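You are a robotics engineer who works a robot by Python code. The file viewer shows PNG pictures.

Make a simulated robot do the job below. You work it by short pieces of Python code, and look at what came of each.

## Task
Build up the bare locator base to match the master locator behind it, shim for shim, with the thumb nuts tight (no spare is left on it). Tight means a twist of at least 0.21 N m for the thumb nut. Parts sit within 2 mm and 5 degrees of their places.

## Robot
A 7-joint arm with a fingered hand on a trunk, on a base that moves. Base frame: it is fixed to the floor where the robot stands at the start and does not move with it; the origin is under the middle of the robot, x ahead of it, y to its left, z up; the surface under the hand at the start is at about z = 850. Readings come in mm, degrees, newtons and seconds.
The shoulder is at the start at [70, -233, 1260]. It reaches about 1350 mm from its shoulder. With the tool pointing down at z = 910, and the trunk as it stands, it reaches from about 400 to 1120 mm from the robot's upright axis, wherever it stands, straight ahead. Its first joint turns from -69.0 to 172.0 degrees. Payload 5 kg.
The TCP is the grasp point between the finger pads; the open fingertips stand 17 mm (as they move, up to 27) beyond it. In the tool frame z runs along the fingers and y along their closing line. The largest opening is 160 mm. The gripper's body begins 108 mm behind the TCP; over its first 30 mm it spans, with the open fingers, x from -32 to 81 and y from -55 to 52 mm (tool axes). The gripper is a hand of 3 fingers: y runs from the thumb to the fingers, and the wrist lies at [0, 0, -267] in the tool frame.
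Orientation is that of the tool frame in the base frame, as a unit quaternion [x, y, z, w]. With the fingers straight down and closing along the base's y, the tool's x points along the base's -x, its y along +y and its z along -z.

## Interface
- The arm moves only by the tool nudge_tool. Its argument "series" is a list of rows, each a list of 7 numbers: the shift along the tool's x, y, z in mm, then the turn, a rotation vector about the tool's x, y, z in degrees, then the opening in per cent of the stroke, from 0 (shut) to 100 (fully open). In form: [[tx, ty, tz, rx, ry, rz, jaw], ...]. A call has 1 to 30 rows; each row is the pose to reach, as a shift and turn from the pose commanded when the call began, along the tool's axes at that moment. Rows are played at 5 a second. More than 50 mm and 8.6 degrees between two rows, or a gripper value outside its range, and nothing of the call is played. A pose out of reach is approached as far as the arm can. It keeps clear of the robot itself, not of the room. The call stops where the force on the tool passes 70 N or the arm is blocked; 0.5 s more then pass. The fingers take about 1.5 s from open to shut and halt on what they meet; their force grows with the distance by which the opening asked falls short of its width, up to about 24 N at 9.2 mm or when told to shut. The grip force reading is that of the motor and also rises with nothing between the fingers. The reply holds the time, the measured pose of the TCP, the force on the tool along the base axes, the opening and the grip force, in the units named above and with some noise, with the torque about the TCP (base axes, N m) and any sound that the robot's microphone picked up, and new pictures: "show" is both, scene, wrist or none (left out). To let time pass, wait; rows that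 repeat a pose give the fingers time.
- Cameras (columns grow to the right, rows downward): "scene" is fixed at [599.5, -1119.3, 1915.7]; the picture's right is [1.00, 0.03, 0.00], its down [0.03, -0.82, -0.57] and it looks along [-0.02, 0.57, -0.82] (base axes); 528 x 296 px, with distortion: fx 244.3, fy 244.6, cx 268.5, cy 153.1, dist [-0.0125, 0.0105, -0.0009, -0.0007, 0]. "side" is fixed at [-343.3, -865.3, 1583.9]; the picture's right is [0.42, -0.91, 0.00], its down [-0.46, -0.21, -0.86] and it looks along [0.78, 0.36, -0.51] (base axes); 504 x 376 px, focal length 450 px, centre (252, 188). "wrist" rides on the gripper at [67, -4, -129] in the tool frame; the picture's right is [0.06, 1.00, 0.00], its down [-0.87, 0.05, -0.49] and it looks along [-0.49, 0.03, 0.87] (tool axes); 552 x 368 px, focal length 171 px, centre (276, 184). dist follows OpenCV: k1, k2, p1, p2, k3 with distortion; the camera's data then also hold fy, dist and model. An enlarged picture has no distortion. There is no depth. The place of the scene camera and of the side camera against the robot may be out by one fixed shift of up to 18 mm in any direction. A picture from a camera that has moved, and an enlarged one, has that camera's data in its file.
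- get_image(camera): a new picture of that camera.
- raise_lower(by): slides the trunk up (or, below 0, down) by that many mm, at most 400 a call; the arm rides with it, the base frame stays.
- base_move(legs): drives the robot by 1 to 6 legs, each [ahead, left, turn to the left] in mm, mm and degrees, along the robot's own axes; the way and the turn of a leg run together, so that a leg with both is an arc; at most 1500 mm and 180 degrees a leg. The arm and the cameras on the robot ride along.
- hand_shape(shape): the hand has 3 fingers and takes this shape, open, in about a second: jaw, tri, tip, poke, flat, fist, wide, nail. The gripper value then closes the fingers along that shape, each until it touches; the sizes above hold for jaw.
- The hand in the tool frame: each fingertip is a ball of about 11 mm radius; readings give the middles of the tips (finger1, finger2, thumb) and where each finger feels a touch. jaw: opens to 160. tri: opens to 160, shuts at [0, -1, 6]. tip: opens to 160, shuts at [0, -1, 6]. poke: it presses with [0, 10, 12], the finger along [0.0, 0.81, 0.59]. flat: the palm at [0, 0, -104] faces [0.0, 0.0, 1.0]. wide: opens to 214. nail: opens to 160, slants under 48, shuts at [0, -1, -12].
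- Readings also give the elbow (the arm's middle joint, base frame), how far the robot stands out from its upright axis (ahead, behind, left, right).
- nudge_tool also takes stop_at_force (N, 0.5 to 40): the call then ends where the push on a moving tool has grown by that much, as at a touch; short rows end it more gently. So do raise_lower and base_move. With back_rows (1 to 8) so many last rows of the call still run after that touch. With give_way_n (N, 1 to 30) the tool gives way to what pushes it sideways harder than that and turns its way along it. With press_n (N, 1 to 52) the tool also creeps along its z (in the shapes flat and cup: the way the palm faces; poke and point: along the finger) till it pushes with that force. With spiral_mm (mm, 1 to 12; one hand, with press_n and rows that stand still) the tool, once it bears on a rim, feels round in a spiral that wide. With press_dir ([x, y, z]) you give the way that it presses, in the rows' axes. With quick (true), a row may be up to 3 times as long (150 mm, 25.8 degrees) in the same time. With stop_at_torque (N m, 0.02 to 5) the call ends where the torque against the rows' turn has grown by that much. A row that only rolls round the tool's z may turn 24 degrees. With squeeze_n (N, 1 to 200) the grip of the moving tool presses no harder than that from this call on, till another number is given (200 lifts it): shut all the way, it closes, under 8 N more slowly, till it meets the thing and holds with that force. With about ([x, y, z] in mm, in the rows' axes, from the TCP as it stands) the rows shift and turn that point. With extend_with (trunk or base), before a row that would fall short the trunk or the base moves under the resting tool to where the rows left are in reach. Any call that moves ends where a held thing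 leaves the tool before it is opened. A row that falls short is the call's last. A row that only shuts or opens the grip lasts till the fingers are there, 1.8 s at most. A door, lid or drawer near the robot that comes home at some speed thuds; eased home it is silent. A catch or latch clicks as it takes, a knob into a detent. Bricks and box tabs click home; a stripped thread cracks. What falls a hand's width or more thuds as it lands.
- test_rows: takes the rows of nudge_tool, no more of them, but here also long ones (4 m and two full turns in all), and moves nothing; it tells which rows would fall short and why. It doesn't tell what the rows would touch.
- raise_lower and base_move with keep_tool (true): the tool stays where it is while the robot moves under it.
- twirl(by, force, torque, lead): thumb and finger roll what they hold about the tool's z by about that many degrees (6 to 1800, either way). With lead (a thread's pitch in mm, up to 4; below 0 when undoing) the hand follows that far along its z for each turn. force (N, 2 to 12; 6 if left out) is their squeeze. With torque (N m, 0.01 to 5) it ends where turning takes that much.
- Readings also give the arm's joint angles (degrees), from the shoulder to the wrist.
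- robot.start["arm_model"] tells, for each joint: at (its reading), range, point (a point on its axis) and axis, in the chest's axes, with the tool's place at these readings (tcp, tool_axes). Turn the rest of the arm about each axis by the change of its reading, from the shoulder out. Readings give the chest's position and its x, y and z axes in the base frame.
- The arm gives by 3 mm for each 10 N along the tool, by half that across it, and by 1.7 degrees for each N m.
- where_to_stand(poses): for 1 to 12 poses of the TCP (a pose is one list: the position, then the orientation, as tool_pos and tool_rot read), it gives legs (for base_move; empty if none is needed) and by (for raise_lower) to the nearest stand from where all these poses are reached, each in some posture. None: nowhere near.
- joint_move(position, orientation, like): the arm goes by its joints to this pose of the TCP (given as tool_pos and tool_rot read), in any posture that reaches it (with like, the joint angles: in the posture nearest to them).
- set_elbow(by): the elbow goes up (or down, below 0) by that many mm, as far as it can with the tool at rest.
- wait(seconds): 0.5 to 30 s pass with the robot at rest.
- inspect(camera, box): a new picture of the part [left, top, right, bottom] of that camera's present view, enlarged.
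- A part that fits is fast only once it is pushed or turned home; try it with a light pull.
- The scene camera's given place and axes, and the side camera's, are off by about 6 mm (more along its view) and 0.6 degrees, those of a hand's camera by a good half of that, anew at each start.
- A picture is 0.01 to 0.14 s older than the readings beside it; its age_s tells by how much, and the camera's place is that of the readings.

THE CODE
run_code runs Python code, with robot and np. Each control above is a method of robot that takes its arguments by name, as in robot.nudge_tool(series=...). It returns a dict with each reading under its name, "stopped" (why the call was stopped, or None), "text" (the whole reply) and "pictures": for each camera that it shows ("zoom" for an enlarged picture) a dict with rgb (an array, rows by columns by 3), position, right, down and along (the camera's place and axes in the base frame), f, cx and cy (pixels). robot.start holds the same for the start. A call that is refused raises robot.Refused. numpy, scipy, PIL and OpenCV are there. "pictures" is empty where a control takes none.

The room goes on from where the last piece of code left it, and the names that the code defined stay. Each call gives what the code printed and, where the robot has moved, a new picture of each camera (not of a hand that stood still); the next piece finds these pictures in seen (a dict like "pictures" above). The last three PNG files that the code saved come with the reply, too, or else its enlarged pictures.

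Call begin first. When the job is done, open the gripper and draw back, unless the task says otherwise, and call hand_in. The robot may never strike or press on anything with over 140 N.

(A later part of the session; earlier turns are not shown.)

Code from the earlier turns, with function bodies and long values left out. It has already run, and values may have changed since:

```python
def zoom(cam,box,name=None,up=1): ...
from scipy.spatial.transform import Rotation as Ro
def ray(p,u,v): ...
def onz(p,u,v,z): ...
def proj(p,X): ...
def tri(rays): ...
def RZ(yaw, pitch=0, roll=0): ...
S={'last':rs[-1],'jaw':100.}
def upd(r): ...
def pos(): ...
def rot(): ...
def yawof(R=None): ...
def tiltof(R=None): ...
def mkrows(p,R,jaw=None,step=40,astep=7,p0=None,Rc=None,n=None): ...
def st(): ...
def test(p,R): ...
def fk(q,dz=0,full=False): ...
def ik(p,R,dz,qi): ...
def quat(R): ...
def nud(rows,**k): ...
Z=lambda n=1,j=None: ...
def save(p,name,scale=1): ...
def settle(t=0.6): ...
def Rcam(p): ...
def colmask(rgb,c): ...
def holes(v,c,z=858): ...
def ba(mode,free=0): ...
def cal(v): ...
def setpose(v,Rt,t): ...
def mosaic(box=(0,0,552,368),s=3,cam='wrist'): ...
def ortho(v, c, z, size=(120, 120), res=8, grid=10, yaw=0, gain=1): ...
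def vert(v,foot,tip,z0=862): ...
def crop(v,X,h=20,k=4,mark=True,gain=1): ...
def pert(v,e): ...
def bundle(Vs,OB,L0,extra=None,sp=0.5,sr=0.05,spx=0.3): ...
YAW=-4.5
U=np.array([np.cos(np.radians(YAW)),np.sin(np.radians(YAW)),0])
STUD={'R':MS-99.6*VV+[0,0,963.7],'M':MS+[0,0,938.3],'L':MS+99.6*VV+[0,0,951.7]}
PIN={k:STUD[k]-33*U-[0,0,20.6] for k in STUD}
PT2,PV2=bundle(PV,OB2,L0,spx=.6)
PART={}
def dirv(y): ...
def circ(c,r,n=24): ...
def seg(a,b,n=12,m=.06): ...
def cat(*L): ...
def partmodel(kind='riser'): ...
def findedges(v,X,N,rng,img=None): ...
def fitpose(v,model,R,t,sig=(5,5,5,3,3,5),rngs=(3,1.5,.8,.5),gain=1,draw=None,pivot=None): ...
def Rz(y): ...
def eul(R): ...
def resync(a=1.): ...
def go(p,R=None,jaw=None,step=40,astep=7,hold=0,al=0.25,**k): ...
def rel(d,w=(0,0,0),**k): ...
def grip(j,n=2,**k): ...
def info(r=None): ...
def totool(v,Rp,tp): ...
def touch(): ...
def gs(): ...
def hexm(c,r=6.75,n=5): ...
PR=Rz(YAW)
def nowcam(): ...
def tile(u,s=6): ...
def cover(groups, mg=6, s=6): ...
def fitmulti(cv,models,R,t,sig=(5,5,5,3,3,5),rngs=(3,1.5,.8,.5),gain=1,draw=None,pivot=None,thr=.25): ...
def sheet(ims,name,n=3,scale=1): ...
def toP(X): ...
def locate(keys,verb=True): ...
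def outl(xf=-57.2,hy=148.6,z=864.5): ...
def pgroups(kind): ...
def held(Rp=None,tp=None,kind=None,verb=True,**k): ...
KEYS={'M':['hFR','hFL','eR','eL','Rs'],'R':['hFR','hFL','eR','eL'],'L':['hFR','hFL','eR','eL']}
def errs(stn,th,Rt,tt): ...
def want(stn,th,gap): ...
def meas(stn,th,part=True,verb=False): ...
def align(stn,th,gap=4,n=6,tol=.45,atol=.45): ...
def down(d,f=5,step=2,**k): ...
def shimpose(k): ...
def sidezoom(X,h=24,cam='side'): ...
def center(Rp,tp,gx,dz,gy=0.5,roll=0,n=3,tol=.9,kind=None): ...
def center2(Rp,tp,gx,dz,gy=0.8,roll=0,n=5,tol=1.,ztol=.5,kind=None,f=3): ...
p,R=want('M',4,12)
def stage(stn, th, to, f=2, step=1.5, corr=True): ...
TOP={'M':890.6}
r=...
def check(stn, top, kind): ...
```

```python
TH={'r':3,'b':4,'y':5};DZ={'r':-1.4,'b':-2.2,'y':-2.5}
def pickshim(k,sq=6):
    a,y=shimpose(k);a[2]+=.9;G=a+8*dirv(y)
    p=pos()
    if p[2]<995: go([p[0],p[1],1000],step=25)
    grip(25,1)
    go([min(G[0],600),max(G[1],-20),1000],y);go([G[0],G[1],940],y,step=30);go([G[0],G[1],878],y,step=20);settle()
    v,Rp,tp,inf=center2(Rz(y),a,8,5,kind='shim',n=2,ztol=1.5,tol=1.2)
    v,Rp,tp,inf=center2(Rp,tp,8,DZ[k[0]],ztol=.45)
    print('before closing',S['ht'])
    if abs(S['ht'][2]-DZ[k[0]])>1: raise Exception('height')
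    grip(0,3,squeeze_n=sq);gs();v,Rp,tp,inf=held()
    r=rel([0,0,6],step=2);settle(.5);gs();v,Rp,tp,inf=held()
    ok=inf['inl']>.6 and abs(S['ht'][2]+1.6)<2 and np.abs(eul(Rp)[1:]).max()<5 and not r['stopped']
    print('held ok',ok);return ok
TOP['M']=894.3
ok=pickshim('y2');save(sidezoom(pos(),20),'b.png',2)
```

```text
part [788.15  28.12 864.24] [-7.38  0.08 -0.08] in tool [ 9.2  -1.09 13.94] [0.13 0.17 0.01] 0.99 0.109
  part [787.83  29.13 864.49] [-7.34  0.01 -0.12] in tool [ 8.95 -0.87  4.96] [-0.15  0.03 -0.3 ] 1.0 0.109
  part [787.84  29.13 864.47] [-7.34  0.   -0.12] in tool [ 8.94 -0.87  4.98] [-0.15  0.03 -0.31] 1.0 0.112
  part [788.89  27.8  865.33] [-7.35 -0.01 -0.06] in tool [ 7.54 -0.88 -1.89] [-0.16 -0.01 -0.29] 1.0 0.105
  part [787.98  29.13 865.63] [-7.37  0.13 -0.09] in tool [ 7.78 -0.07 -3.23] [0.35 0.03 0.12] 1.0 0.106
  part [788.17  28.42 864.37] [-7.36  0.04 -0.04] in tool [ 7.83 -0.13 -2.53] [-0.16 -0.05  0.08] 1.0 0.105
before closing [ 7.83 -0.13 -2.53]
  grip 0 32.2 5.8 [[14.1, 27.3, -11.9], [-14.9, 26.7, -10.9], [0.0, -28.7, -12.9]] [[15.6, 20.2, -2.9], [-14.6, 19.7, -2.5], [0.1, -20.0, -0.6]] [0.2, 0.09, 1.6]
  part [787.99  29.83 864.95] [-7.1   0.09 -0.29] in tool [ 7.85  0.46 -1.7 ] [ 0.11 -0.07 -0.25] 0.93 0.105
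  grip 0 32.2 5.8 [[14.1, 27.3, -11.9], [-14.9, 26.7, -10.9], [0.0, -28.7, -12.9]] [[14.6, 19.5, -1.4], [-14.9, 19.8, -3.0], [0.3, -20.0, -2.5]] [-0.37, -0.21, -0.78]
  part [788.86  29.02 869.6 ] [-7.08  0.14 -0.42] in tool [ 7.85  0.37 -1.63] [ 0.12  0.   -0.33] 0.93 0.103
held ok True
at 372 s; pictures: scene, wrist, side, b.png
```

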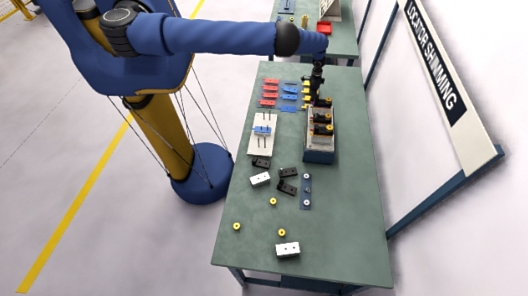

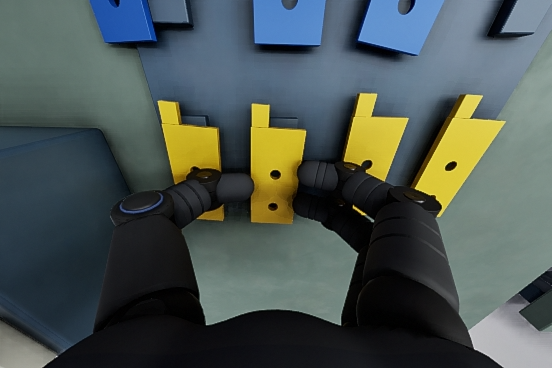

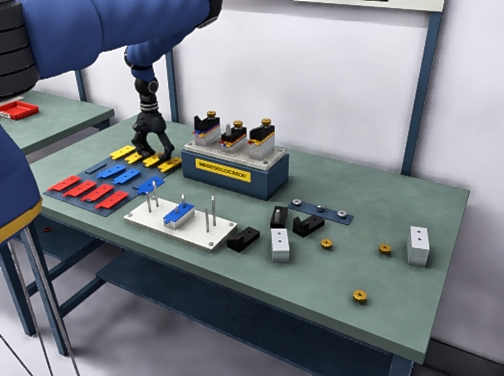

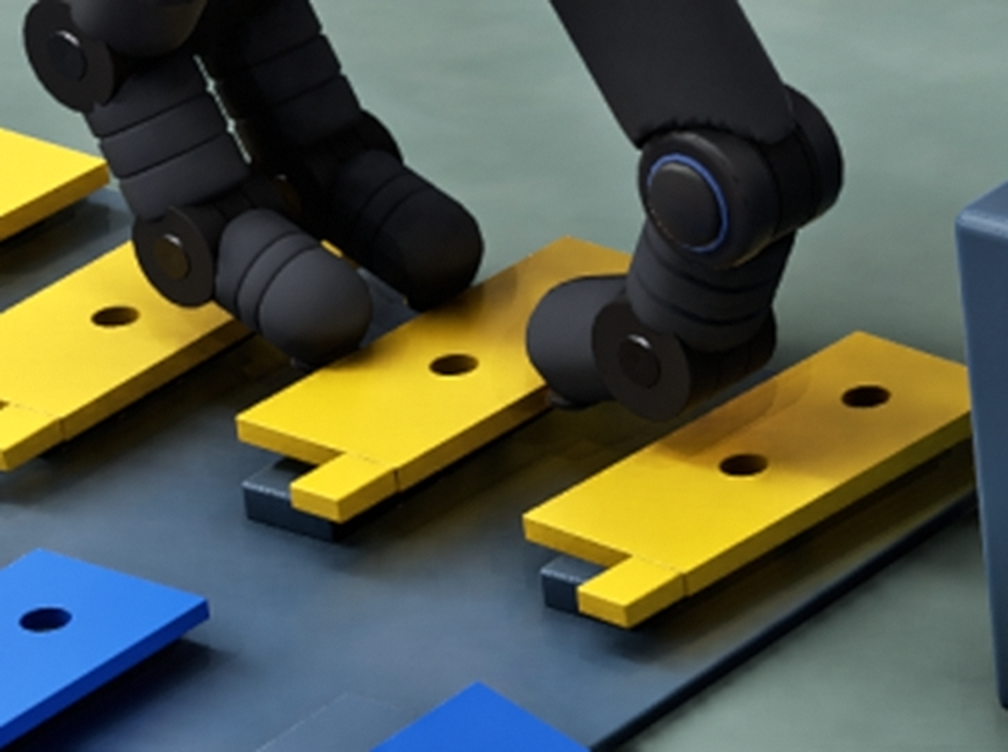

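```python
def align(stn,th,gap=4,n=6,tol=.5,atol=.5):
    for i in range(n+1):
        S['m']=Rt,tt,es,ep,a=meas(stn,th,part=True)
        if np.hypot(*es[:2])<tol and np.abs(a).max()<atol and abs(es[2]-gap)<2: return True
        if i==n: break
        p,R=want(stn,th,gap);g=1 if np.linalg.norm(p-tt)>2.5 else .7
        w=Ro.from_matrix(R@Rt.T).as_rotvec(degrees=True)
        rel(g*(p-tt),w*(1 if np.linalg.norm(w)>.8 else .7),step=10);settle(.5)
    return np.hypot(*es[:2])<1
def insert(stn,th,f=3.5,rel_open=25):
    end=TOP[stn]-STUD[stn][2]
    for to in [-6,-17,-29]+([-50] if end<-60 else [])+[end+3.5]:
        if to<end+3: continue
        for tr in range(3):
            r=stage(stn,th,to,f=f,step=1.5 if to>-30 else 2.5)
            if not r['stopped'] or S['m'][2][2]<to+1.5: break
            F=np.array(S['last']['mean force'])
            print('   stop with',F)
            if np.linalg.norm(F-[0,0,-S.get('wt',.4)])>2 or np.abs(S['m'][4]).max()>3 or tr==2: return False
    r=stage(stn,th,end-2,f=f,step=1)
    b=STUD[stn][2]+S['m'][2][2];print('bottom',b,'expected',TOP[stn]);gs()
    return abs(b-TOP[stn])<1.6
def placeshim(stn,c):
    th=TH[c];S['wt']=.4
    rel([0,0,24],step=8);p=pos()
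    go([p[0],p[1],940],step=20);go([min(p[0],600),max(p[1],-20),1010],YAW,step=30)
    p,R=want(stn,th,12);go([p[0],p[1],1010],YAW,step=35);gs();v,Rp,tp,inf=held()
    if inf['inl']<.6: print('lost?');return False
    p,R=want(stn,th,12);go(p,R,step=15);settle()
    if not align(stn,th,gap=3.5,atol=.8): print('not aligned');return False
    if not insert(stn,th): print('not inserted');return False
    return finish(stn,th,'shim',25)
def finish(stn,th,kind,j):
    grip(j,2);gs();rel([0,0,15],step=5,stop_at_force=5);p=PIN[stn]+8*U
    go([p[0],p[1],max(STUD[stn][2]+25,pos()[2])],YAW,step=15);settle();z=check(stn,TOP[stn]+th,kind);print('rise',z-TOP[stn]);TOP[stn]=(z+TOP[stn]+th)/2
    return True
print(placeshim('M','y'));save(sidezoom(PIN['M'],28),'b.png',2)
```

```text
grip 0 31.3 6.0 [[15.7, 27.5, -11.2], [-15.3, 26.9, -11.2], [0.5, -27.1, -12.8]] [[15.2, 20.5, -1.2], [-14.8, 20.9, -1.3], [0.5, -19.3, -1.9]] [-0.2, 0.3, -0.5]
  part [ 500.73 -249.95 1011.29] [-4.32 -0.19 -2.3 ] in tool [ 7.55  1.19 -0.94] [ 0.1  -0.19 -2.28] 0.91 0.061
  stud err [ 0.01 -1.41 13.02] pin err [ 0.01 -1.26 33.66] ang [-0.26  0.07 -0.36] | loc [-0.19  0.41  0.54] 93 F [-0.15, 0.05, -0.37]
  stud err [0.15 0.3  2.61] pin err [ 0.15  0.15 23.06] ang [ 0.27 -0.26 -0.18] | loc [ 0.44 -0.04  0.58] 90 F [-0.07, -0.02, -0.67]
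  stud err [ 0.15 -0.05 -6.47] pin err [ 0.15 -0.16 13.98] ang [ 0.19 -0.27  1.66] | loc [ 0.13 -1.03  1.32] 87 F [0.19, 0.7, -0.86]
  stud err [  0.76   0.26 -16.07] pin err [0.76 0.12 4.38] ang [ 0.25 -0.27  1.63] | loc [ 0.97 -1.39  1.01] 89 F [-0.22, 0.06, -0.15]
  stud err [  1.18  -0.16 -28.61] pin err [  1.27   0.13 -10.43] ang [-0.49 -4.22  0.17] | loc [0.6  0.24 0.52] 90 F [-0.33, 0.15, -0.35]
  stud err [  0.22  -0.6  -40.37] pin err [  0.26  -0.31 -21.35] ang [-0.49 -2.75  0.04] | loc [ 0.59 -0.94  0.89] 89 F [0.06, 0.27, -0.34]
  STOPPED: stopped in row 6: the force on the tool changed by as much as was asked; the commanded pose now lies on the row's line, as far along as the tool got
  stud err [ -0.03   0.36 -43.68] pin err [ -0.03   0.6  -23.11] ang [-0.42 -0.04 -0.04] | loc [-0.54  0.12  1.43] 92 F [0.11, -0.34, 1.26]
bottom 894.6152699018844 expected 894.3
  grip 0 30.6 6.3 [[15.1, 23.4, -12.2], [-15.3, 26.9, -11.2], [0.5, -27.5, -12.7]] [[16.7, 16.1, -3.2], [-10.5, 21.3, -1.7], [-6.2, -19.3, -2.5]] [0.11, -0.34, 1.26]
  grip 25 38.4 0.0 [[14.3, 28.7, -11.9], [-15.3, 30.8, -10.9], [-0.3, -31.8, -12.7]] None [0.01, -0.1, 0.51]
  seated: off [0.05 0.66 0.18] top z 899.48 ang [-0.41  0.15 -0.13] 0.82
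rise 5.182580575048178
True
at 397 s; pictures: scene, wrist, side, b.png
```

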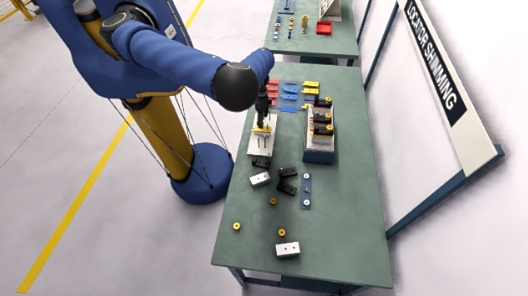

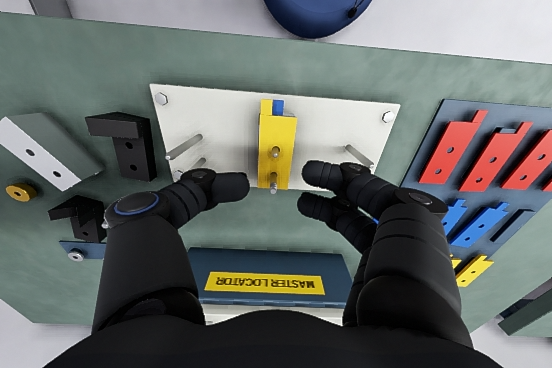

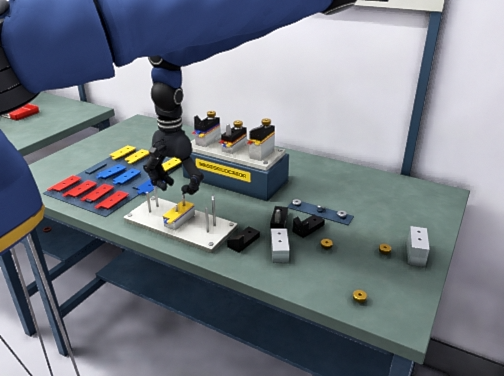

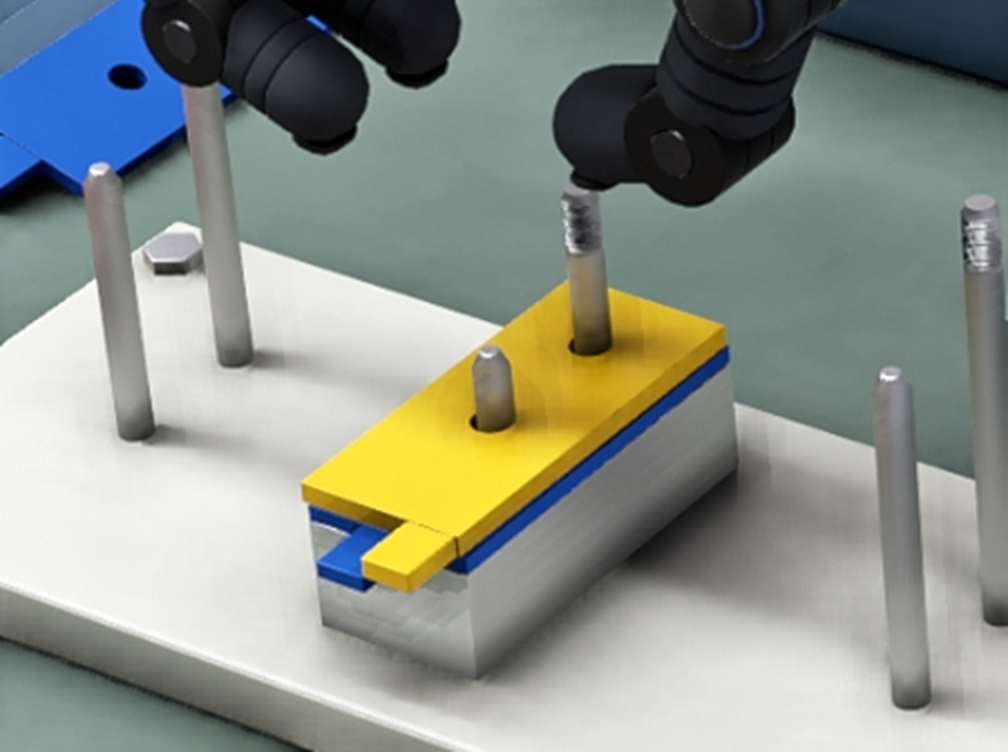

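```python
ok=pickshim('r1');save(sidezoom(pos(),20),'b.png',2)
```

```text
part [515.06  -9.67 862.54] [-2.93 -0.07 -0.08] in tool [ 7.17  0.83 14.99] [-0.08 -0.16 -0.3 ] 0.96 0.099
  part [515.19  -9.49 861.96] [-2.96  1.18 -0.48] in tool [ 8.36 -1.    5.6 ] [-0.12  1.06 -0.71] 1.0 0.072
  part [515.19  -9.49 861.95] [-2.97  1.46 -0.81] in tool [ 8.36 -1.01  5.61] [-0.14  1.34 -1.04] 0.98 0.062
  part [514.71 -10.78 863.71] [-2.96  0.06 -0.06] in tool [ 7.86 -1.02 -2.03] [ 0.42 -0.17  0.23] 1.0 0.106
  part [514.08  -9.07 862.58] [-2.94  0.03  0.02] in tool [ 7.96 -1.02 -1.16] [-0.07  0.27  0.16] 0.99 0.104
before closing [ 7.96 -1.02 -1.16]
  grip 0 30.8 6.3 [[15.6, 26.4, -11.2], [-15.6, 26.3, -10.9], [-0.3, -30.0, -12.9]] [[13.7, 18.4, -1.4], [-16.3, 19.0, -1.9], [1.0, -21.2, -3.2]] [-0.24, 0.25, 0.42]
  part [514.14  -8.43 862.49] [-2.65  0.01 -0.49] in tool [ 7.88 -0.35 -0.78] [ 0.21  0.25 -0.34] 0.92 0.106
  grip 0 30.4 6.2 [[15.6, 26.4, -11.2], [-15.6, 26.3, -10.9], [-0.3, -30.0, -12.9]] [[13.6, 18.4, -1.2], [-15.5, 19.4, -0.8], [0.5, -21.7, -1.6]] [0.02, -0.01, -0.17]
  part [514.8   -9.16 867.43] [-2.72 -0.24 -0.6 ] in tool [ 7.84 -0.31 -0.64] [ 0.2   0.04 -0.42] 0.9 0.103
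held ok True
at 410 s; pictures: scene, wrist, side, b.png
```

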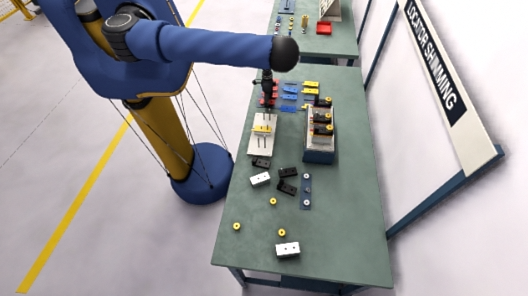

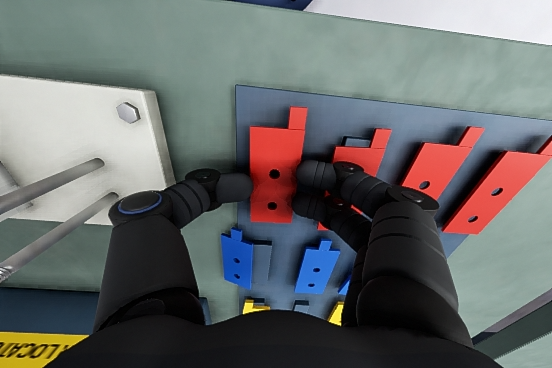

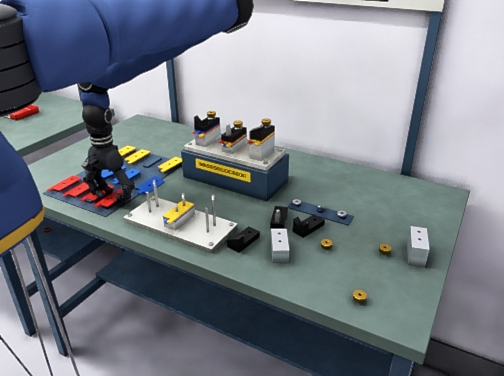

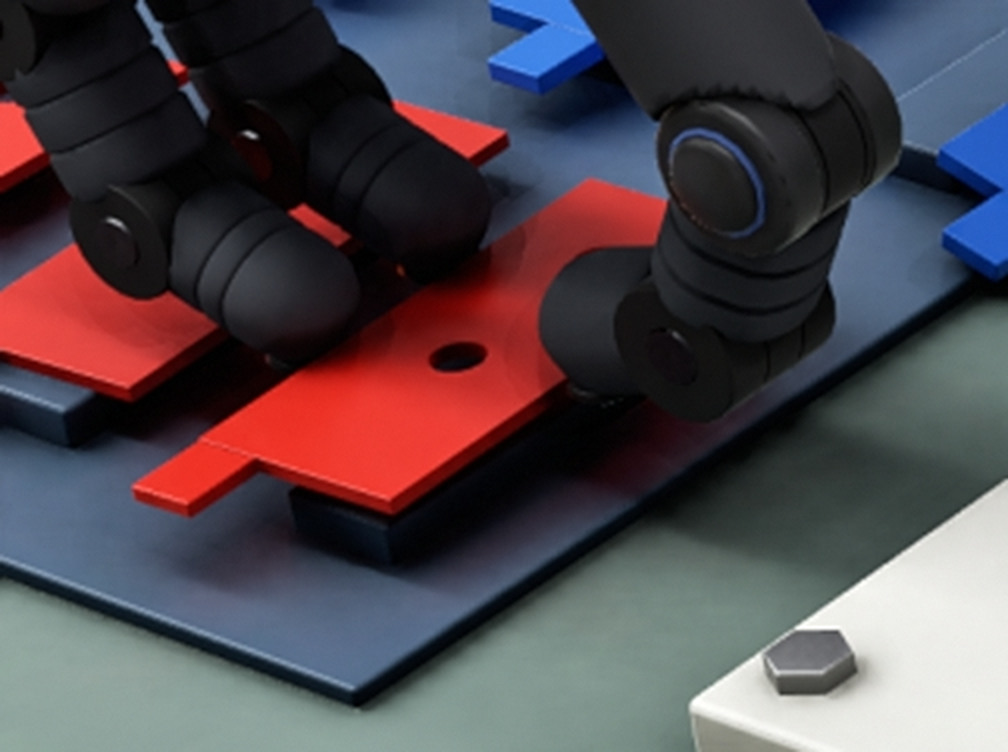

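```python
print(placeshim('M','r'));save(sidezoom(PIN['M'],28),'b.png',2)
```

```text
grip 0 30.4 6.4 [[15.6, 26.4, -11.2], [-15.6, 26.3, -10.9], [-0.3, -30.0, -12.9]] [[13.9, 19.2, -1.5], [-16.0, 19.2, -1.4], [2.4, -20.8, -1.8]] [0.5, 0.2, 0.1]
  part [ 501.27 -251.72 1009.34] [-4.14  0.48  0.15] in tool [ 7.68 -0.57 -0.57] [0.27 0.32 0.16] 0.87 0.068
  stud err [-0.98  0.1  12.6 ] pin err [-0.98  0.11 33.29] ang [-0.02  0.17  0.3 ] | loc [ 0.92 -0.82  0.23] 88 F [0.25, 0.3, -0.13]
  stud err [-0.73 -0.42  3.53] pin err [-0.73 -0.37 23.93] ang [-0.08 -0.34 -0.02] | loc [-0.88 -0.51  0.05] 89 F [-0.13, 0.02, -0.8]
  stud err [0.04 0.6  3.55] pin err [ 0.04  0.62 24.3 ] ang [-0.02  0.26 -0.05] | loc [-0.42 -0.47  1.05] 90 F [-0.08, -0.19, -0.61]
  stud err [ 0.41 -0.36  3.33] pin err [ 0.41 -0.36 23.83] ang [-0.01 -0.17  0.06] | loc [-0.75 -0.28  0.63] 89 F [0.02, -0.03, -0.07]
  stud err [ 0.3  -0.61  3.95] pin err [ 0.3  -0.57 24.44] ang [-0.07 -0.19  0.08] | loc [-0.18 -0.88  1.25] 88 F [0.34, -0.13, -0.16]
  stud err [-0.13 -0.12  3.98] pin err [-0.13 -0.06 24.68] ang [-0.09  0.17 -0.16] | loc [ 0.64 -0.34  0.93] 87 F [0.27, -0.17, -0.17]
  stud err [-0.13 -0.74 -6.45] pin err [-0.13 -0.63 14.08] ang [-0.19 -0.13 -0.09] | loc [0.67 0.53 0.38] 89 F [0.47, -0.07, -0.27]
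  stud err [  0.05   0.44 -16.67] pin err [0.06 0.6  3.76] ang [-0.28 -0.29  0.01] | loc [-0.4   0.1   0.61] 88 F [0.61, -0.06, -0.48]
  stud err [  0.18   0.04 -28.25] pin err [ 0.18  0.1  -8.25] ang [-0.09 -1.05 -0.41] | loc [0.08 0.12 1.6 ] 95 F [0.18, -0.23, -0.35]
  stud err [  0.08   0.58 -36.49] pin err [  0.08   0.62 -15.95] ang [-0.07 -0.11 -0.77] | loc [ 0.17 -0.11  1.56] 95 F [0.44, -1.98, -0.26]
  STOPPED: stopped in row 5: the force on the tool changed by as much as was asked; the commanded pose now lies on the row's line, as far along as the tool got
  stud err [  1.07   0.24 -38.66] pin err [  1.07   0.26 -18.03] ang [-0.02  0.04 -0.57] | loc [-0.52  0.34  1.29] 94 F [0.07, -0.08, 0.29]
bottom 899.6435514797216 expected 899.391290287524
  grip 0 30.2 6.0 [[15.6, 26.4, -11.2], [-15.6, 26.3, -10.9], [-0.5, -28.0, -13.1]] [[14.5, 18.4, -0.8], [-16.4, 20.0, -2.4], [1.3, -20.5, -1.8]] [0.07, -0.08, 0.29]
  grip 25 39.3 0.0 [[14.5, 30.6, -11.3], [-15.7, 29.7, -11.8], [0.2, -32.6, -12.5]] None [-0.13, 0.15, 0.15]
  seated: off [ 1.01  0.44 -0.32] top z 902.08 ang [-0.14 -0.07 -0.08] 0.74
rise 2.683876184418864
True
at 438 s; pictures: scene, wrist, side, b.png
```

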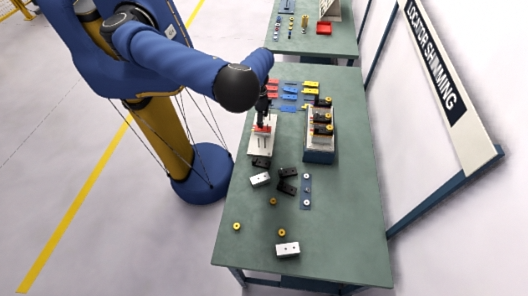

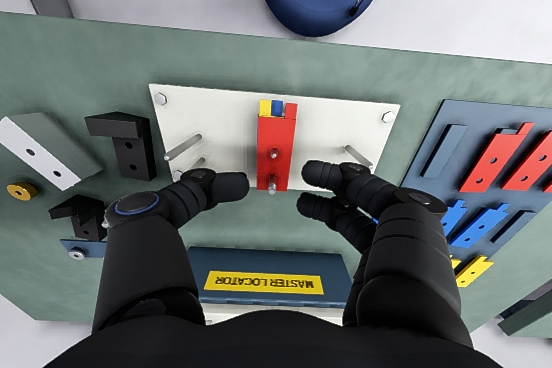

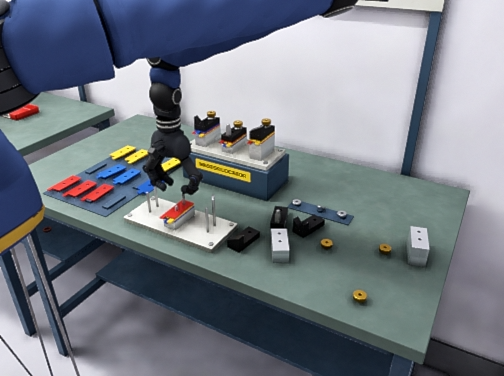

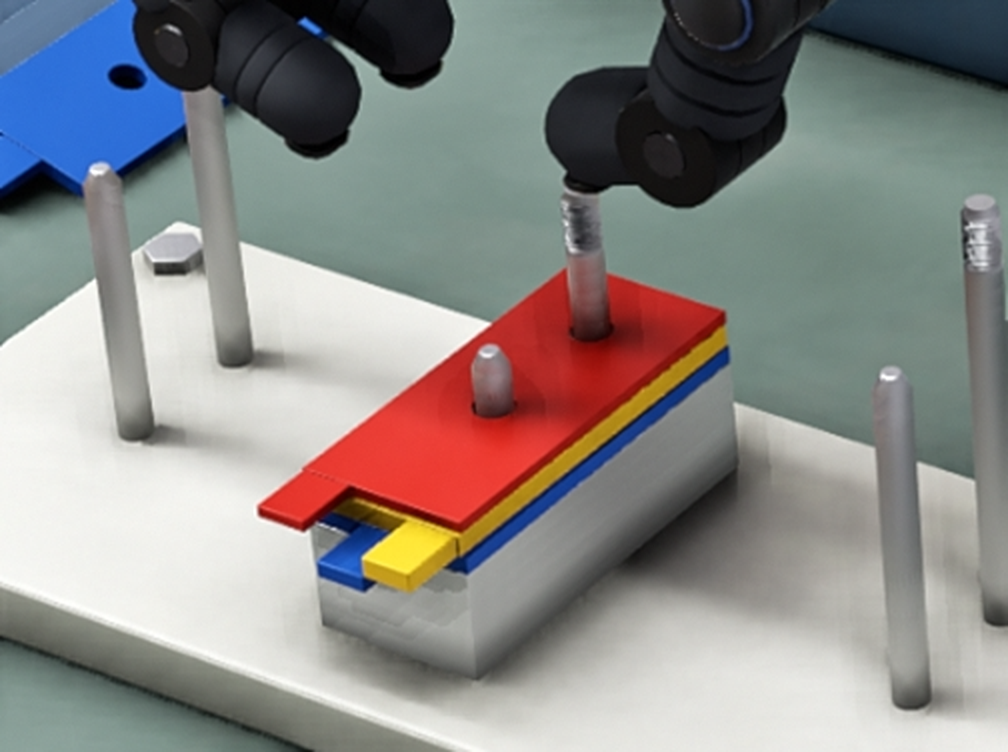

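```python
print('plinth corners',onz(PV2[2],1100,432,850.5),onz(PV2[2],1008,638,850.5),onz(PV2[1],1445,1320-736,850.5))
go([520,-300,1040],YAW,step=25);go([600,-520,1040],5,step=35)
upd(robot.hand_shape(shape='jaw'));grip(33,2,squeeze_n=200);resync()
a,y=PART['P'];G=a+5*dirv(y)
go([G[0],G[1],950],y,step=25);go([G[0],G[1],905],y,step=20);settle()
v,Rp,tp,inf=center2(Rz(y),a,5,24,gy=.5,roll=-.8,kind='loc',n=3,ztol=1.5)
sheet(S['held'],'a.png');save(sidezoom(pos(),30),'b.png',2)
```

```text
plinth corners [ 721.92 -427.88  850.5 ] [ 867.42 -442.23  850.5 ] [ 744.71 -118.81  850.5 ]
  part [ 638.97 -500.27  864.49] [13.22 -0.4  -0.31] in tool [ 4.4   0.28 39.77] [ 0.7  -0.23 -0.34] 0.94 0.09
  part [ 638.67 -500.57  866.12] [13.22 -0.08 -0.25] in tool [ 5.85 -1.77 23.06] [ 0.14 -0.02 -0.53] 0.94 0.089
  part [ 637.67 -501.13  866.19] [13.23 -0.11 -0.19] in tool [ 4.81 -0.64 24.35] [-0.3  -0.11 -1.08] 0.93 0.1
at 452 s; pictures: scene, wrist, side, a.png, b.png
```

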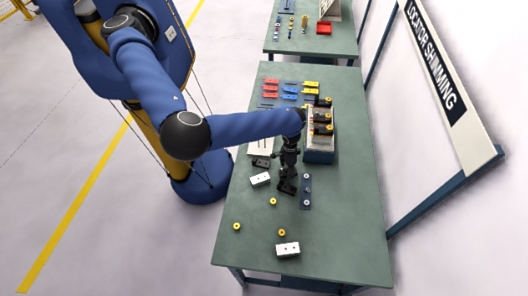

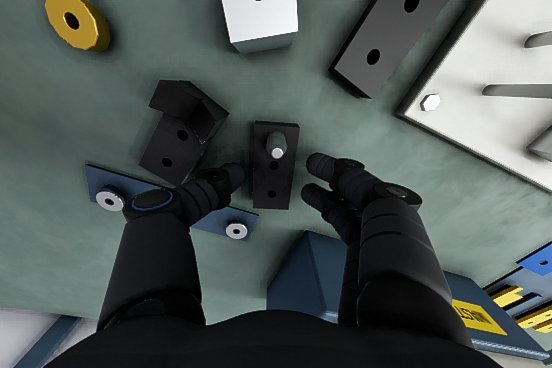

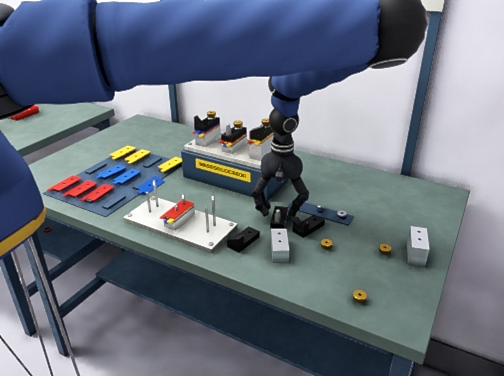

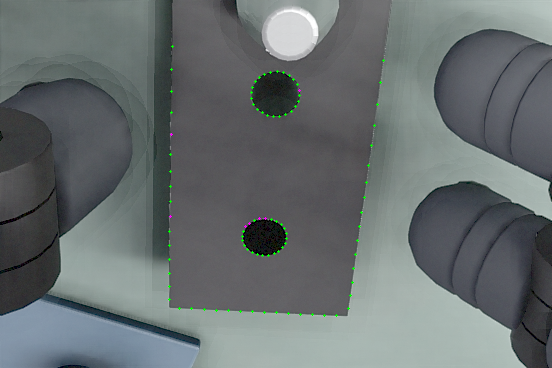

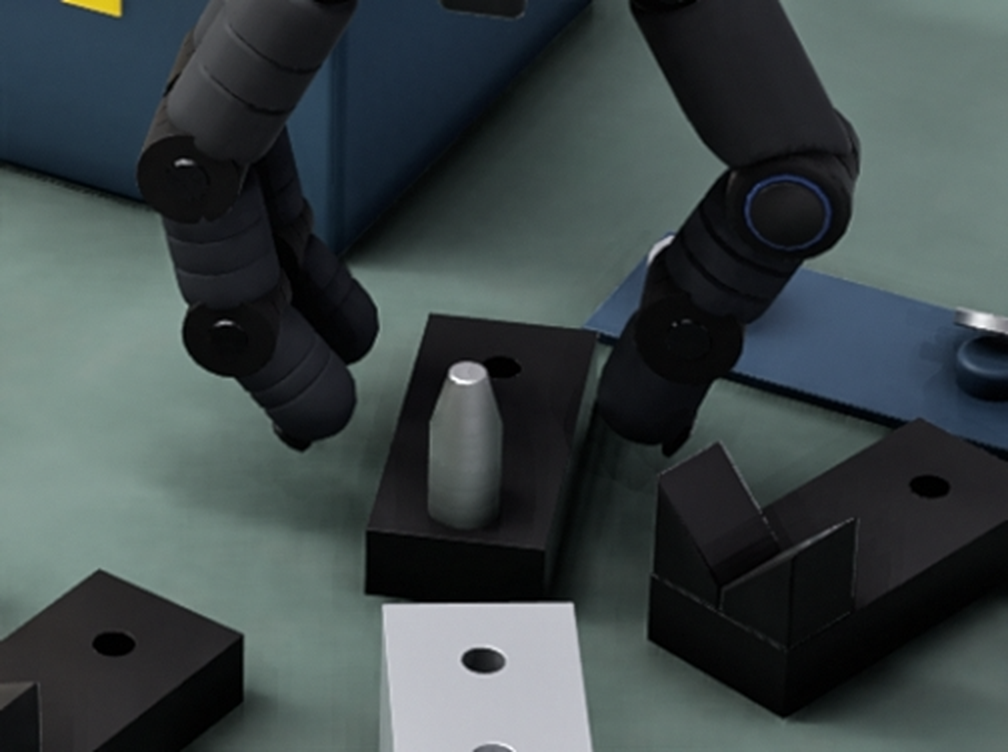

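```python
r=down(14,f=3,step=2)
if not r['stopped']: r=down(10,f=4,step=1)
settle(.5);gs();v,Rp,tp,inf=held(Rp,tp)
if inf['inl']>.6:
    grip(27,1);grip(0,3,squeeze_n=10);gs();v,Rp,tp,inf=held()
    rel([0,0,6],step=2);settle(1);gs();v,Rp,tp,inf=held();print(S['last']['wrist_torque'])
    settle(2);gs();v,Rp,tp,inf=held()
save(sidezoom(pos(),30),'b.png',2)
```

```text
STOPPED: stopped in row 10: the force on the tool changed by as much as was asked; the commanded pose now lies on the row's line, as far along as the tool got
  grip 33 52.6 0.1 [[15.5, 36.9, 5.2], [-14.8, 36.1, 5.7], [-0.1, -38.5, 5.0]] [None, None, [-0.3, -43.5, 18.1]] [0.0, -0.31, 0.16]
  part [ 638.48 -501.15  865.73] [13.17  0.15 -0.21] in tool [ 3.9  -0.59  3.2 ] [-0.37  0.2  -1.05] 0.85 0.102
  grip 0 35.8 10.2 [[15.4, 28.4, 6.9], [-14.4, 28.2, 6.6], [-0.2, -29.3, 4.8]] [[14.7, 20.3, 6.2], [-15.5, 19.5, 6.7], [0.2, -23.4, 7.5]] [-0.01, -0.03, 1.96]
  part [ 638.49 -500.34  866.02] [13.   -0.08 -0.23] in tool [3.59 0.29 3.5 ] [-0.44 -0.02 -0.93] 0.86 0.099
  grip 0 35.0 10.0 [[15.4, 28.4, 6.9], [-14.4, 28.2, 6.6], [-0.2, -29.3, 4.7]] [[15.8, 19.8, 6.0], [-14.8, 19.9, 6.6], [0.0, -20.5, 4.5]] [-0.09, 0.03, -4.88]
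  part [ 639.49 -499.15  868.28] [13.15  0.3   0.19] in tool [3.47 0.26 4.09] [-0.38  0.32 -0.71] 0.85 0.085
[-0.02, -0.02, -0.02]
  grip 0 35.0 10.2 [[15.4, 28.4, 6.9], [-14.4, 28.2, 6.6], [-0.2, -29.3, 4.7]] [[14.9, 20.2, 6.4], [-14.8, 20.6, 6.2], [-0.3, -19.6, 4.8]] [0.06, -0.08, -5.28]
  part [ 639.47 -499.14  868.18] [13.13  0.28  0.18] in tool [3.48 0.27 4.09] [-0.39  0.3  -0.72] 0.88 0.091
at 463 s; pictures: scene, wrist, side, b.png
```

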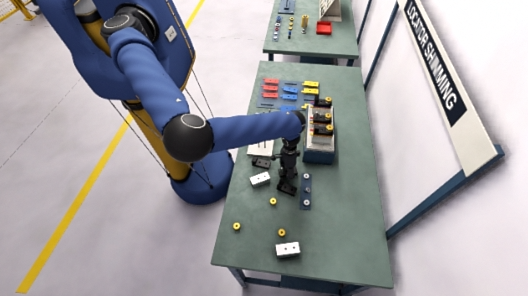

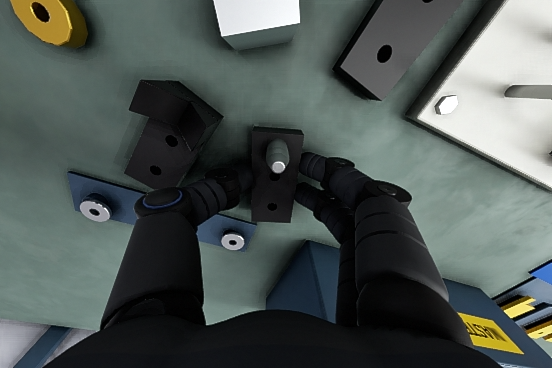

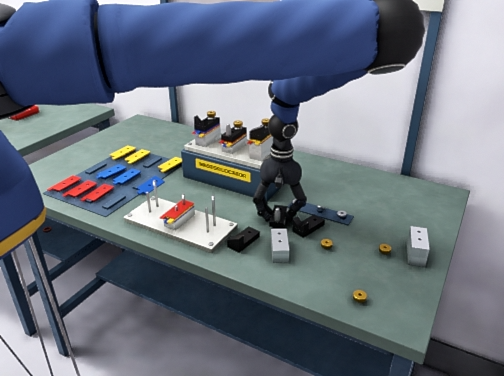

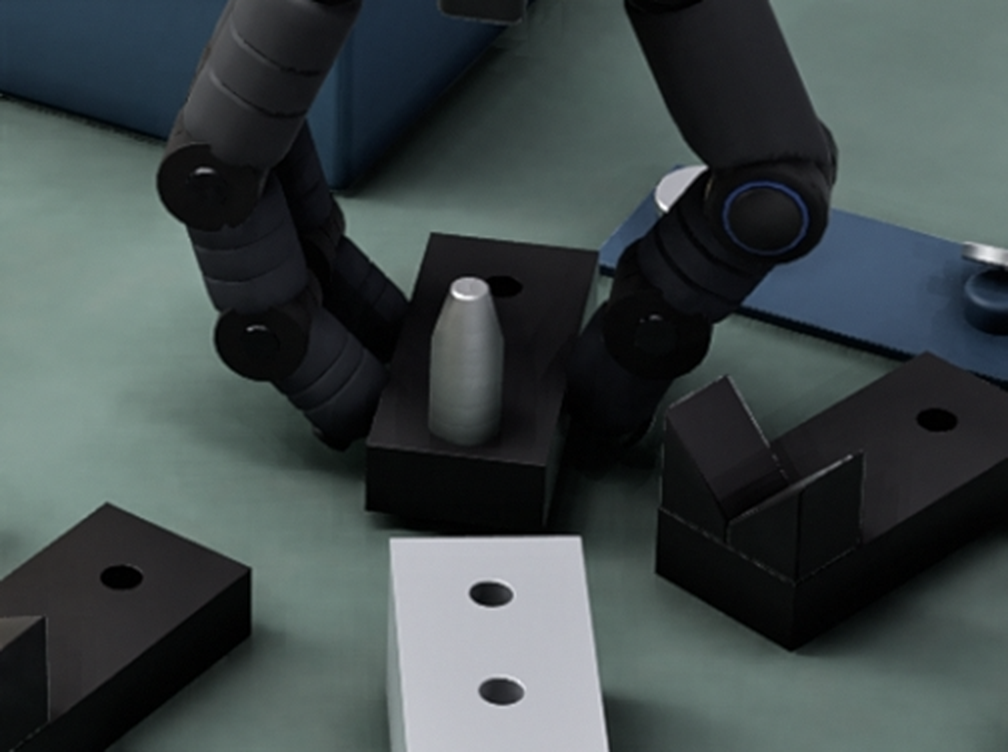

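```python
grip(0,2,squeeze_n=14);settle(1.5);gs();v,Rp,tp,inf=held()
assert inf['inl']>.7 and S['ht'][2]<5
rel([0,0,20],step=5);gs();v,Rp,tp,inf=held()
assert inf['inl']>.7 and S['ht'][2]<5
p=pos();go([p[0],p[1],1010],step=15);go([530,-400,1010],YAW,step=20,astep=3);gs()
p,R=want('M',16,12);go([p[0],p[1],1010],YAW,step=20);gs();v,Rp,tp,inf=held()
p,R=want('M',16,12);go(p,R,step=12);settle()
print(align('M',16,gap=3.5));gs();sheet(S['held'],'a.png')
```

```text
grip 0 34.7 14.1 [[14.8, 28.2, 6.8], [-14.4, 28.2, 6.6], [-0.2, -29.1, 5.0]] [[14.9, 20.0, 6.0], [-14.7, 20.3, 5.7], [-0.8, -20.3, 5.6]] [0.04, -0.05, -5.3]
  part [ 639.3  -499.09  868.39] [13.   -0.61 -0.41] in tool [3.63 0.36 3.88] [-0.51 -0.59 -1.31] 0.89 0.096
  grip 0 35.0 13.9 [[14.8, 28.2, 6.8], [-14.4, 28.2, 6.6], [-0.2, -29.1, 5.0]] [[14.9, 20.0, 6.3], [-14.1, 20.0, 6.2], [-0.2, -19.9, 5.7]] [0.3, -0.7, -6.0]
  part [ 638.99 -500.    891.63] [13.05 -0.73 -0.35] in tool [3.48 0.33 4.16] [-0.47 -0.74 -1.27] 0.89 0.089
  grip 0 35.0 14.0 [[14.8, 28.2, 6.8], [-14.4, 28.2, 6.6], [-0.2, -29.1, 5.0]] [[14.8, 19.9, 6.4], [-14.8, 19.5, 5.7], [-0.6, -19.7, 4.5]] [0.7, -0.4, -4.6]
  grip 0 35.2 14.0 [[14.8, 28.2, 6.8], [-14.4, 28.2, 6.6], [-0.2, -29.1, 5.0]] [[14.7, 19.6, 6.3], [-15.7, 19.9, 5.4], [-0.3, -20.7, 5.0]] [-0.7, 1.1, -5.7]
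  part [ 500.42 -253.91 1007.81] [-5.   -0.71 -1.21] in tool [3.52 0.23 4.23] [-0.43 -0.9  -1.25] 0.85 0.07
  stud err [ 1.69 -0.07 13.22] pin err [ 1.69 -0.02 33.87] ang [-0.09  0.09  0.12] | loc [ 0.36 -0.89  0.08] 90 F [0.27, 0.08, -5.23]
  stud err [-1.05  0.51  3.13] pin err [-1.05  0.45 24.08] ang [0.1  0.6  0.54] | loc [-0.26 -0.68  0.56] 89 F [0.32, -0.03, -5.31]
  stud err [0.11 0.09 3.47] pin err [ 0.11  0.03 24.14] ang [ 0.11  0.12 -0.14] | loc [ 0.43 -0.44  1.15] 91 F [-0.23, 0.22, -5.17]
True
  grip 0 34.9 13.5 [[15.4, 27.6, 5.6], [-14.4, 28.2, 6.6], [-0.2, -29.1, 5.0]] [[14.4, 20.0, 5.8], [-15.5, 20.5, 5.5], [-0.2, -20.5, 4.8]] [-0.23, 0.22, -5.17]
at 477 s; pictures: scene, wrist, side, a.png
```

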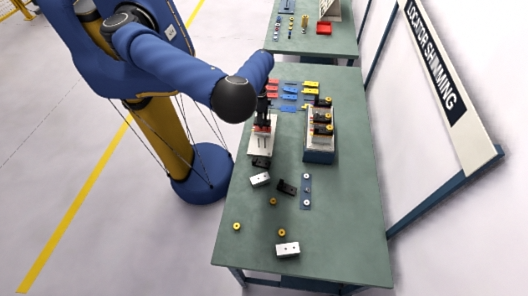

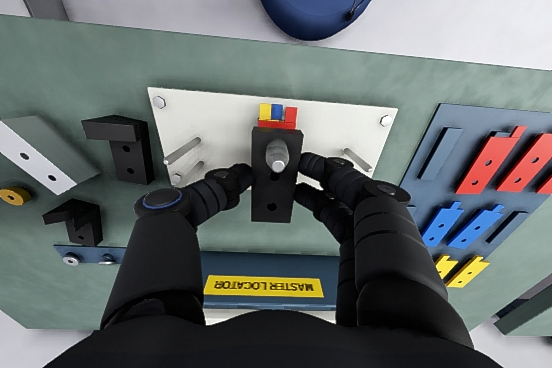

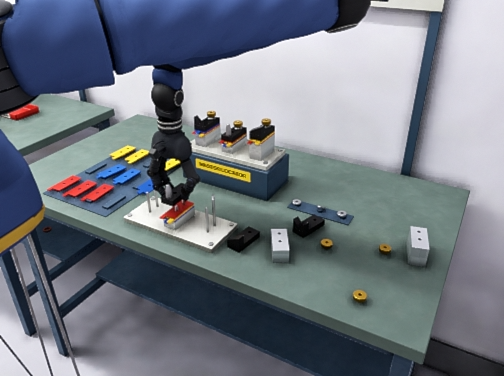

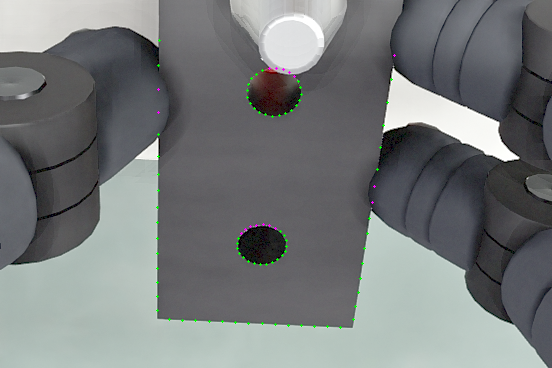

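```python
S['wt']=5.2
if insert('M',16,f=4): finish('M',16,'loc',31)
print(TOP);save(sidezoom(PIN['M'],28),'b.png',2)
```

```text
stud err [ 0.35 -0.83 -5.9 ] pin err [ 0.35 -0.85 14.85] ang [ 0.04  0.26 -0.14] | loc [-0.1  -0.27  0.78] 89 F [-0.04, 0.04, -4.99]
  stud err [  0.18   0.23 -16.53] pin err [0.18 0.2  4.13] ang [ 0.04  0.1  -0.01] | loc [ 0.32 -0.96  0.43] 91 F [0.75, -0.08, -5.36]
  stud err [  0.28   0.26 -29.97] pin err [ 0.28  0.26 -9.19] ang [-0.    0.31 -0.  ] | loc [ 0.07 -0.53  0.75] 92 F [0.62, -0.36, -5.37]
  stud err [  0.22   0.34 -31.38] pin err [  0.22   0.29 -10.79] ang [ 0.09 -0.    0.03] | loc [-0.92 -2.15  1.06] 95 F [2.27, 0.1, -4.54]
  STOPPED: stopped in row 5: the force on the tool changed by as much as was asked; the commanded pose now lies on the row's line, as far along as the tool got
  stud err [  0.16  -0.31 -34.36] pin err [  0.16  -0.35 -13.72] ang [0.07 0.05 0.09] | loc [-0.52  0.44  1.33] 95 F [0.78, -0.48, -5.11]
bottom 903.9441792717718 expected 902.2332283797334
  grip 0 34.9 14.0 [[15.4, 27.6, 5.6], [-14.4, 28.2, 6.6], [-0.1, -30.0, 4.9]] [[14.8, 20.7, 6.2], [-14.8, 18.8, 5.8], [0.0, -20.0, 4.6]] [0.78, -0.48, -5.11]
{'M': np.float64(902.2332283797334)}
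at 487 s; pictures: scene, wrist, side, b.png
```

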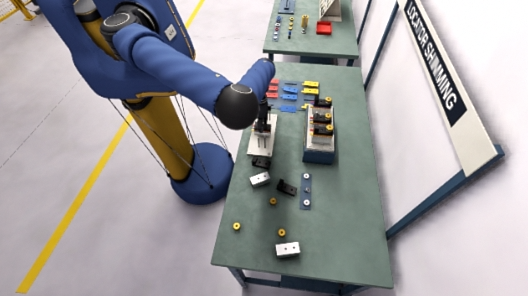

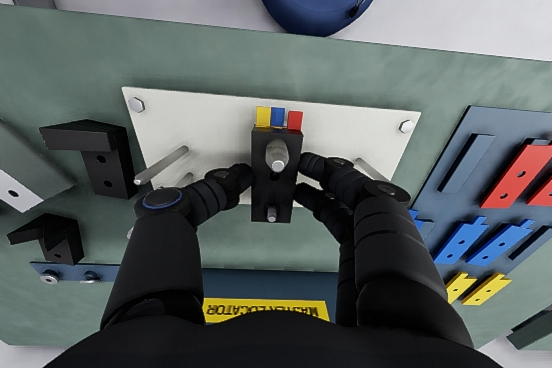

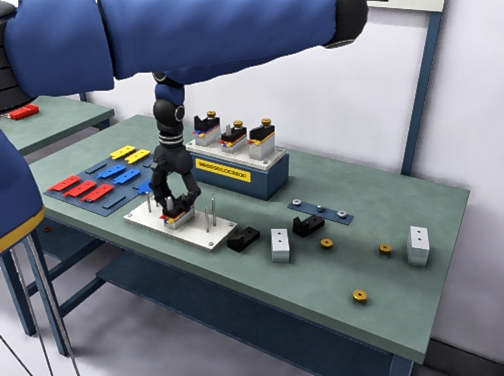

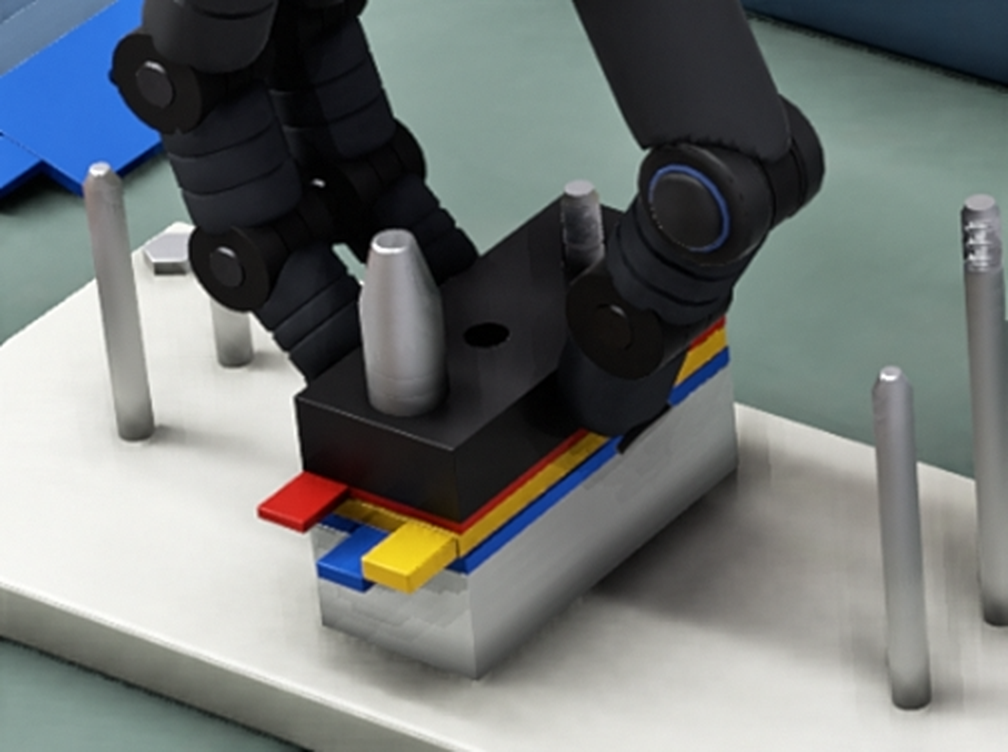

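```python
r=down(4,f=7,step=1);settle(.5);S['m']=meas('M',16);print('bottom',STUD['M'][2]+S['m'][2][2])
finish('M',16,'loc',31)
print(TOP);save(sidezoom(PIN['M'],28),'b.png',2)
```

```text
STOPPED: stopped in row 4: the force on the tool changed by as much as was asked; the commanded pose now lies on the row's line, as far along as the tool got
  stud err [  0.18  -0.36 -34.35] pin err [  0.18  -0.41 -13.77] ang [ 0.09 -0.05  0.05] | loc [-0.55  0.4   1.39] 94 F [0.63, -0.05, -3.5]
bottom 903.9545448852114
  grip 31 48.4 0.1 [[14.9, 34.6, 6.7], [-15.4, 35.0, 6.6], [0.3, -37.9, 5.3]] None [0.56, 0.08, -0.49]
  seated: off [ 0.21 -0.11  1.26] top z 919.49 ang [ 0.16 -0.11 -0.15] 0.85
rise 17.260170118983638
{'M': np.float64(918.8633134392253)}
at 493 s; pictures: scene, wrist, side, b.png
```

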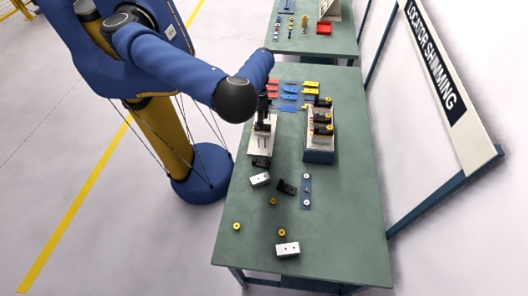

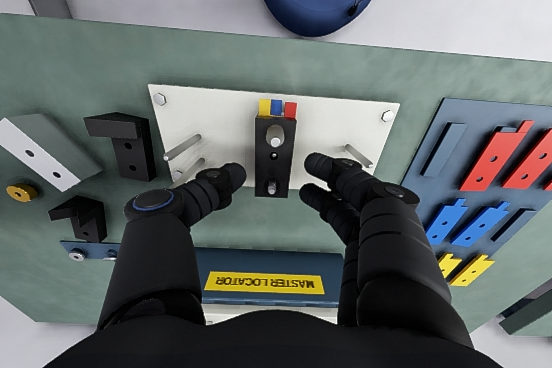

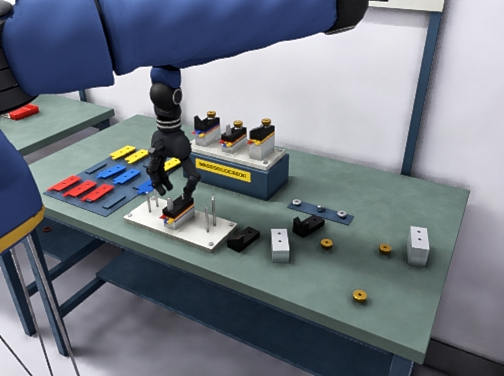

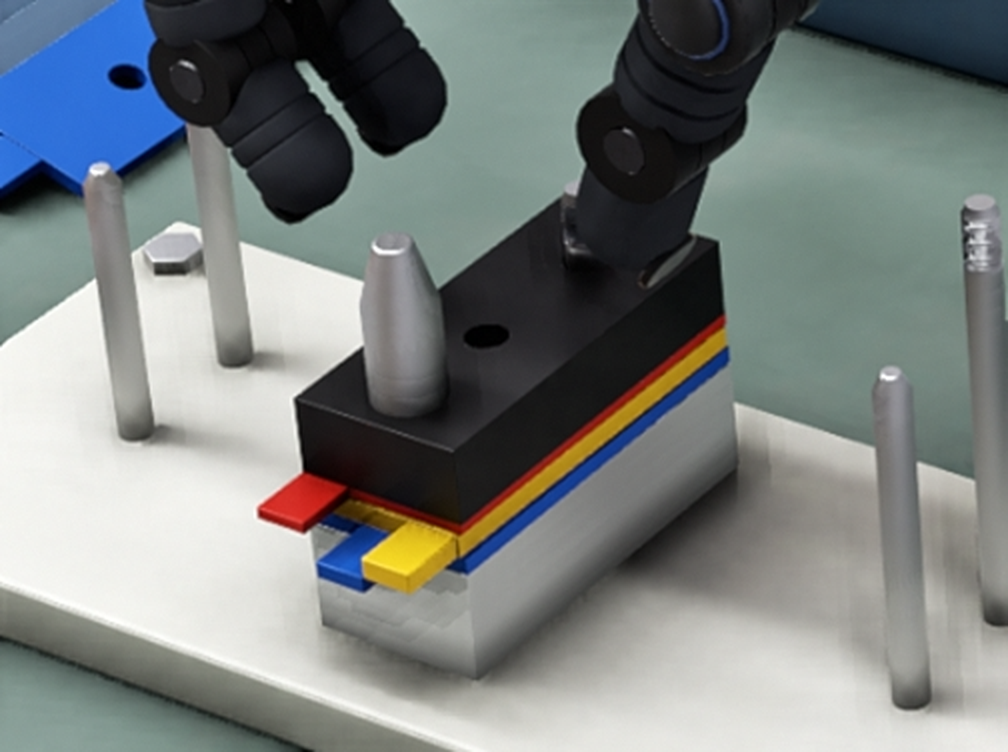

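```python
TOP['M']=919.5
go([515,-260,1030],YAW,step=25);go([620,-560,1030],YAW,step=35)
upd(robot.hand_shape(shape='nail'));grip(28,2,squeeze_n=200);resync()
WV=[]
for p in [(770,-590,930),(735,-560,900)]:
    go([p[0],p[1],960],YAW,step=30);go(p,YAW,step=20);settle();WV.append(mosaic((138,61.33,414,184),s=6))
save(np.vstack([ortho(v,(737,-588),864.5,size=(60,180),res=8,grid=5) for v in WV]),'a.png')
save(sidezoom(np.array([740,-590,860]),14),'b.png',2)
save(sidezoom(np.array([740,-590,860]),12,'scene'),'c.png',2)
```

```text
at 506 s; pictures: scene, wrist, side, a.png, b.png, c.png
```

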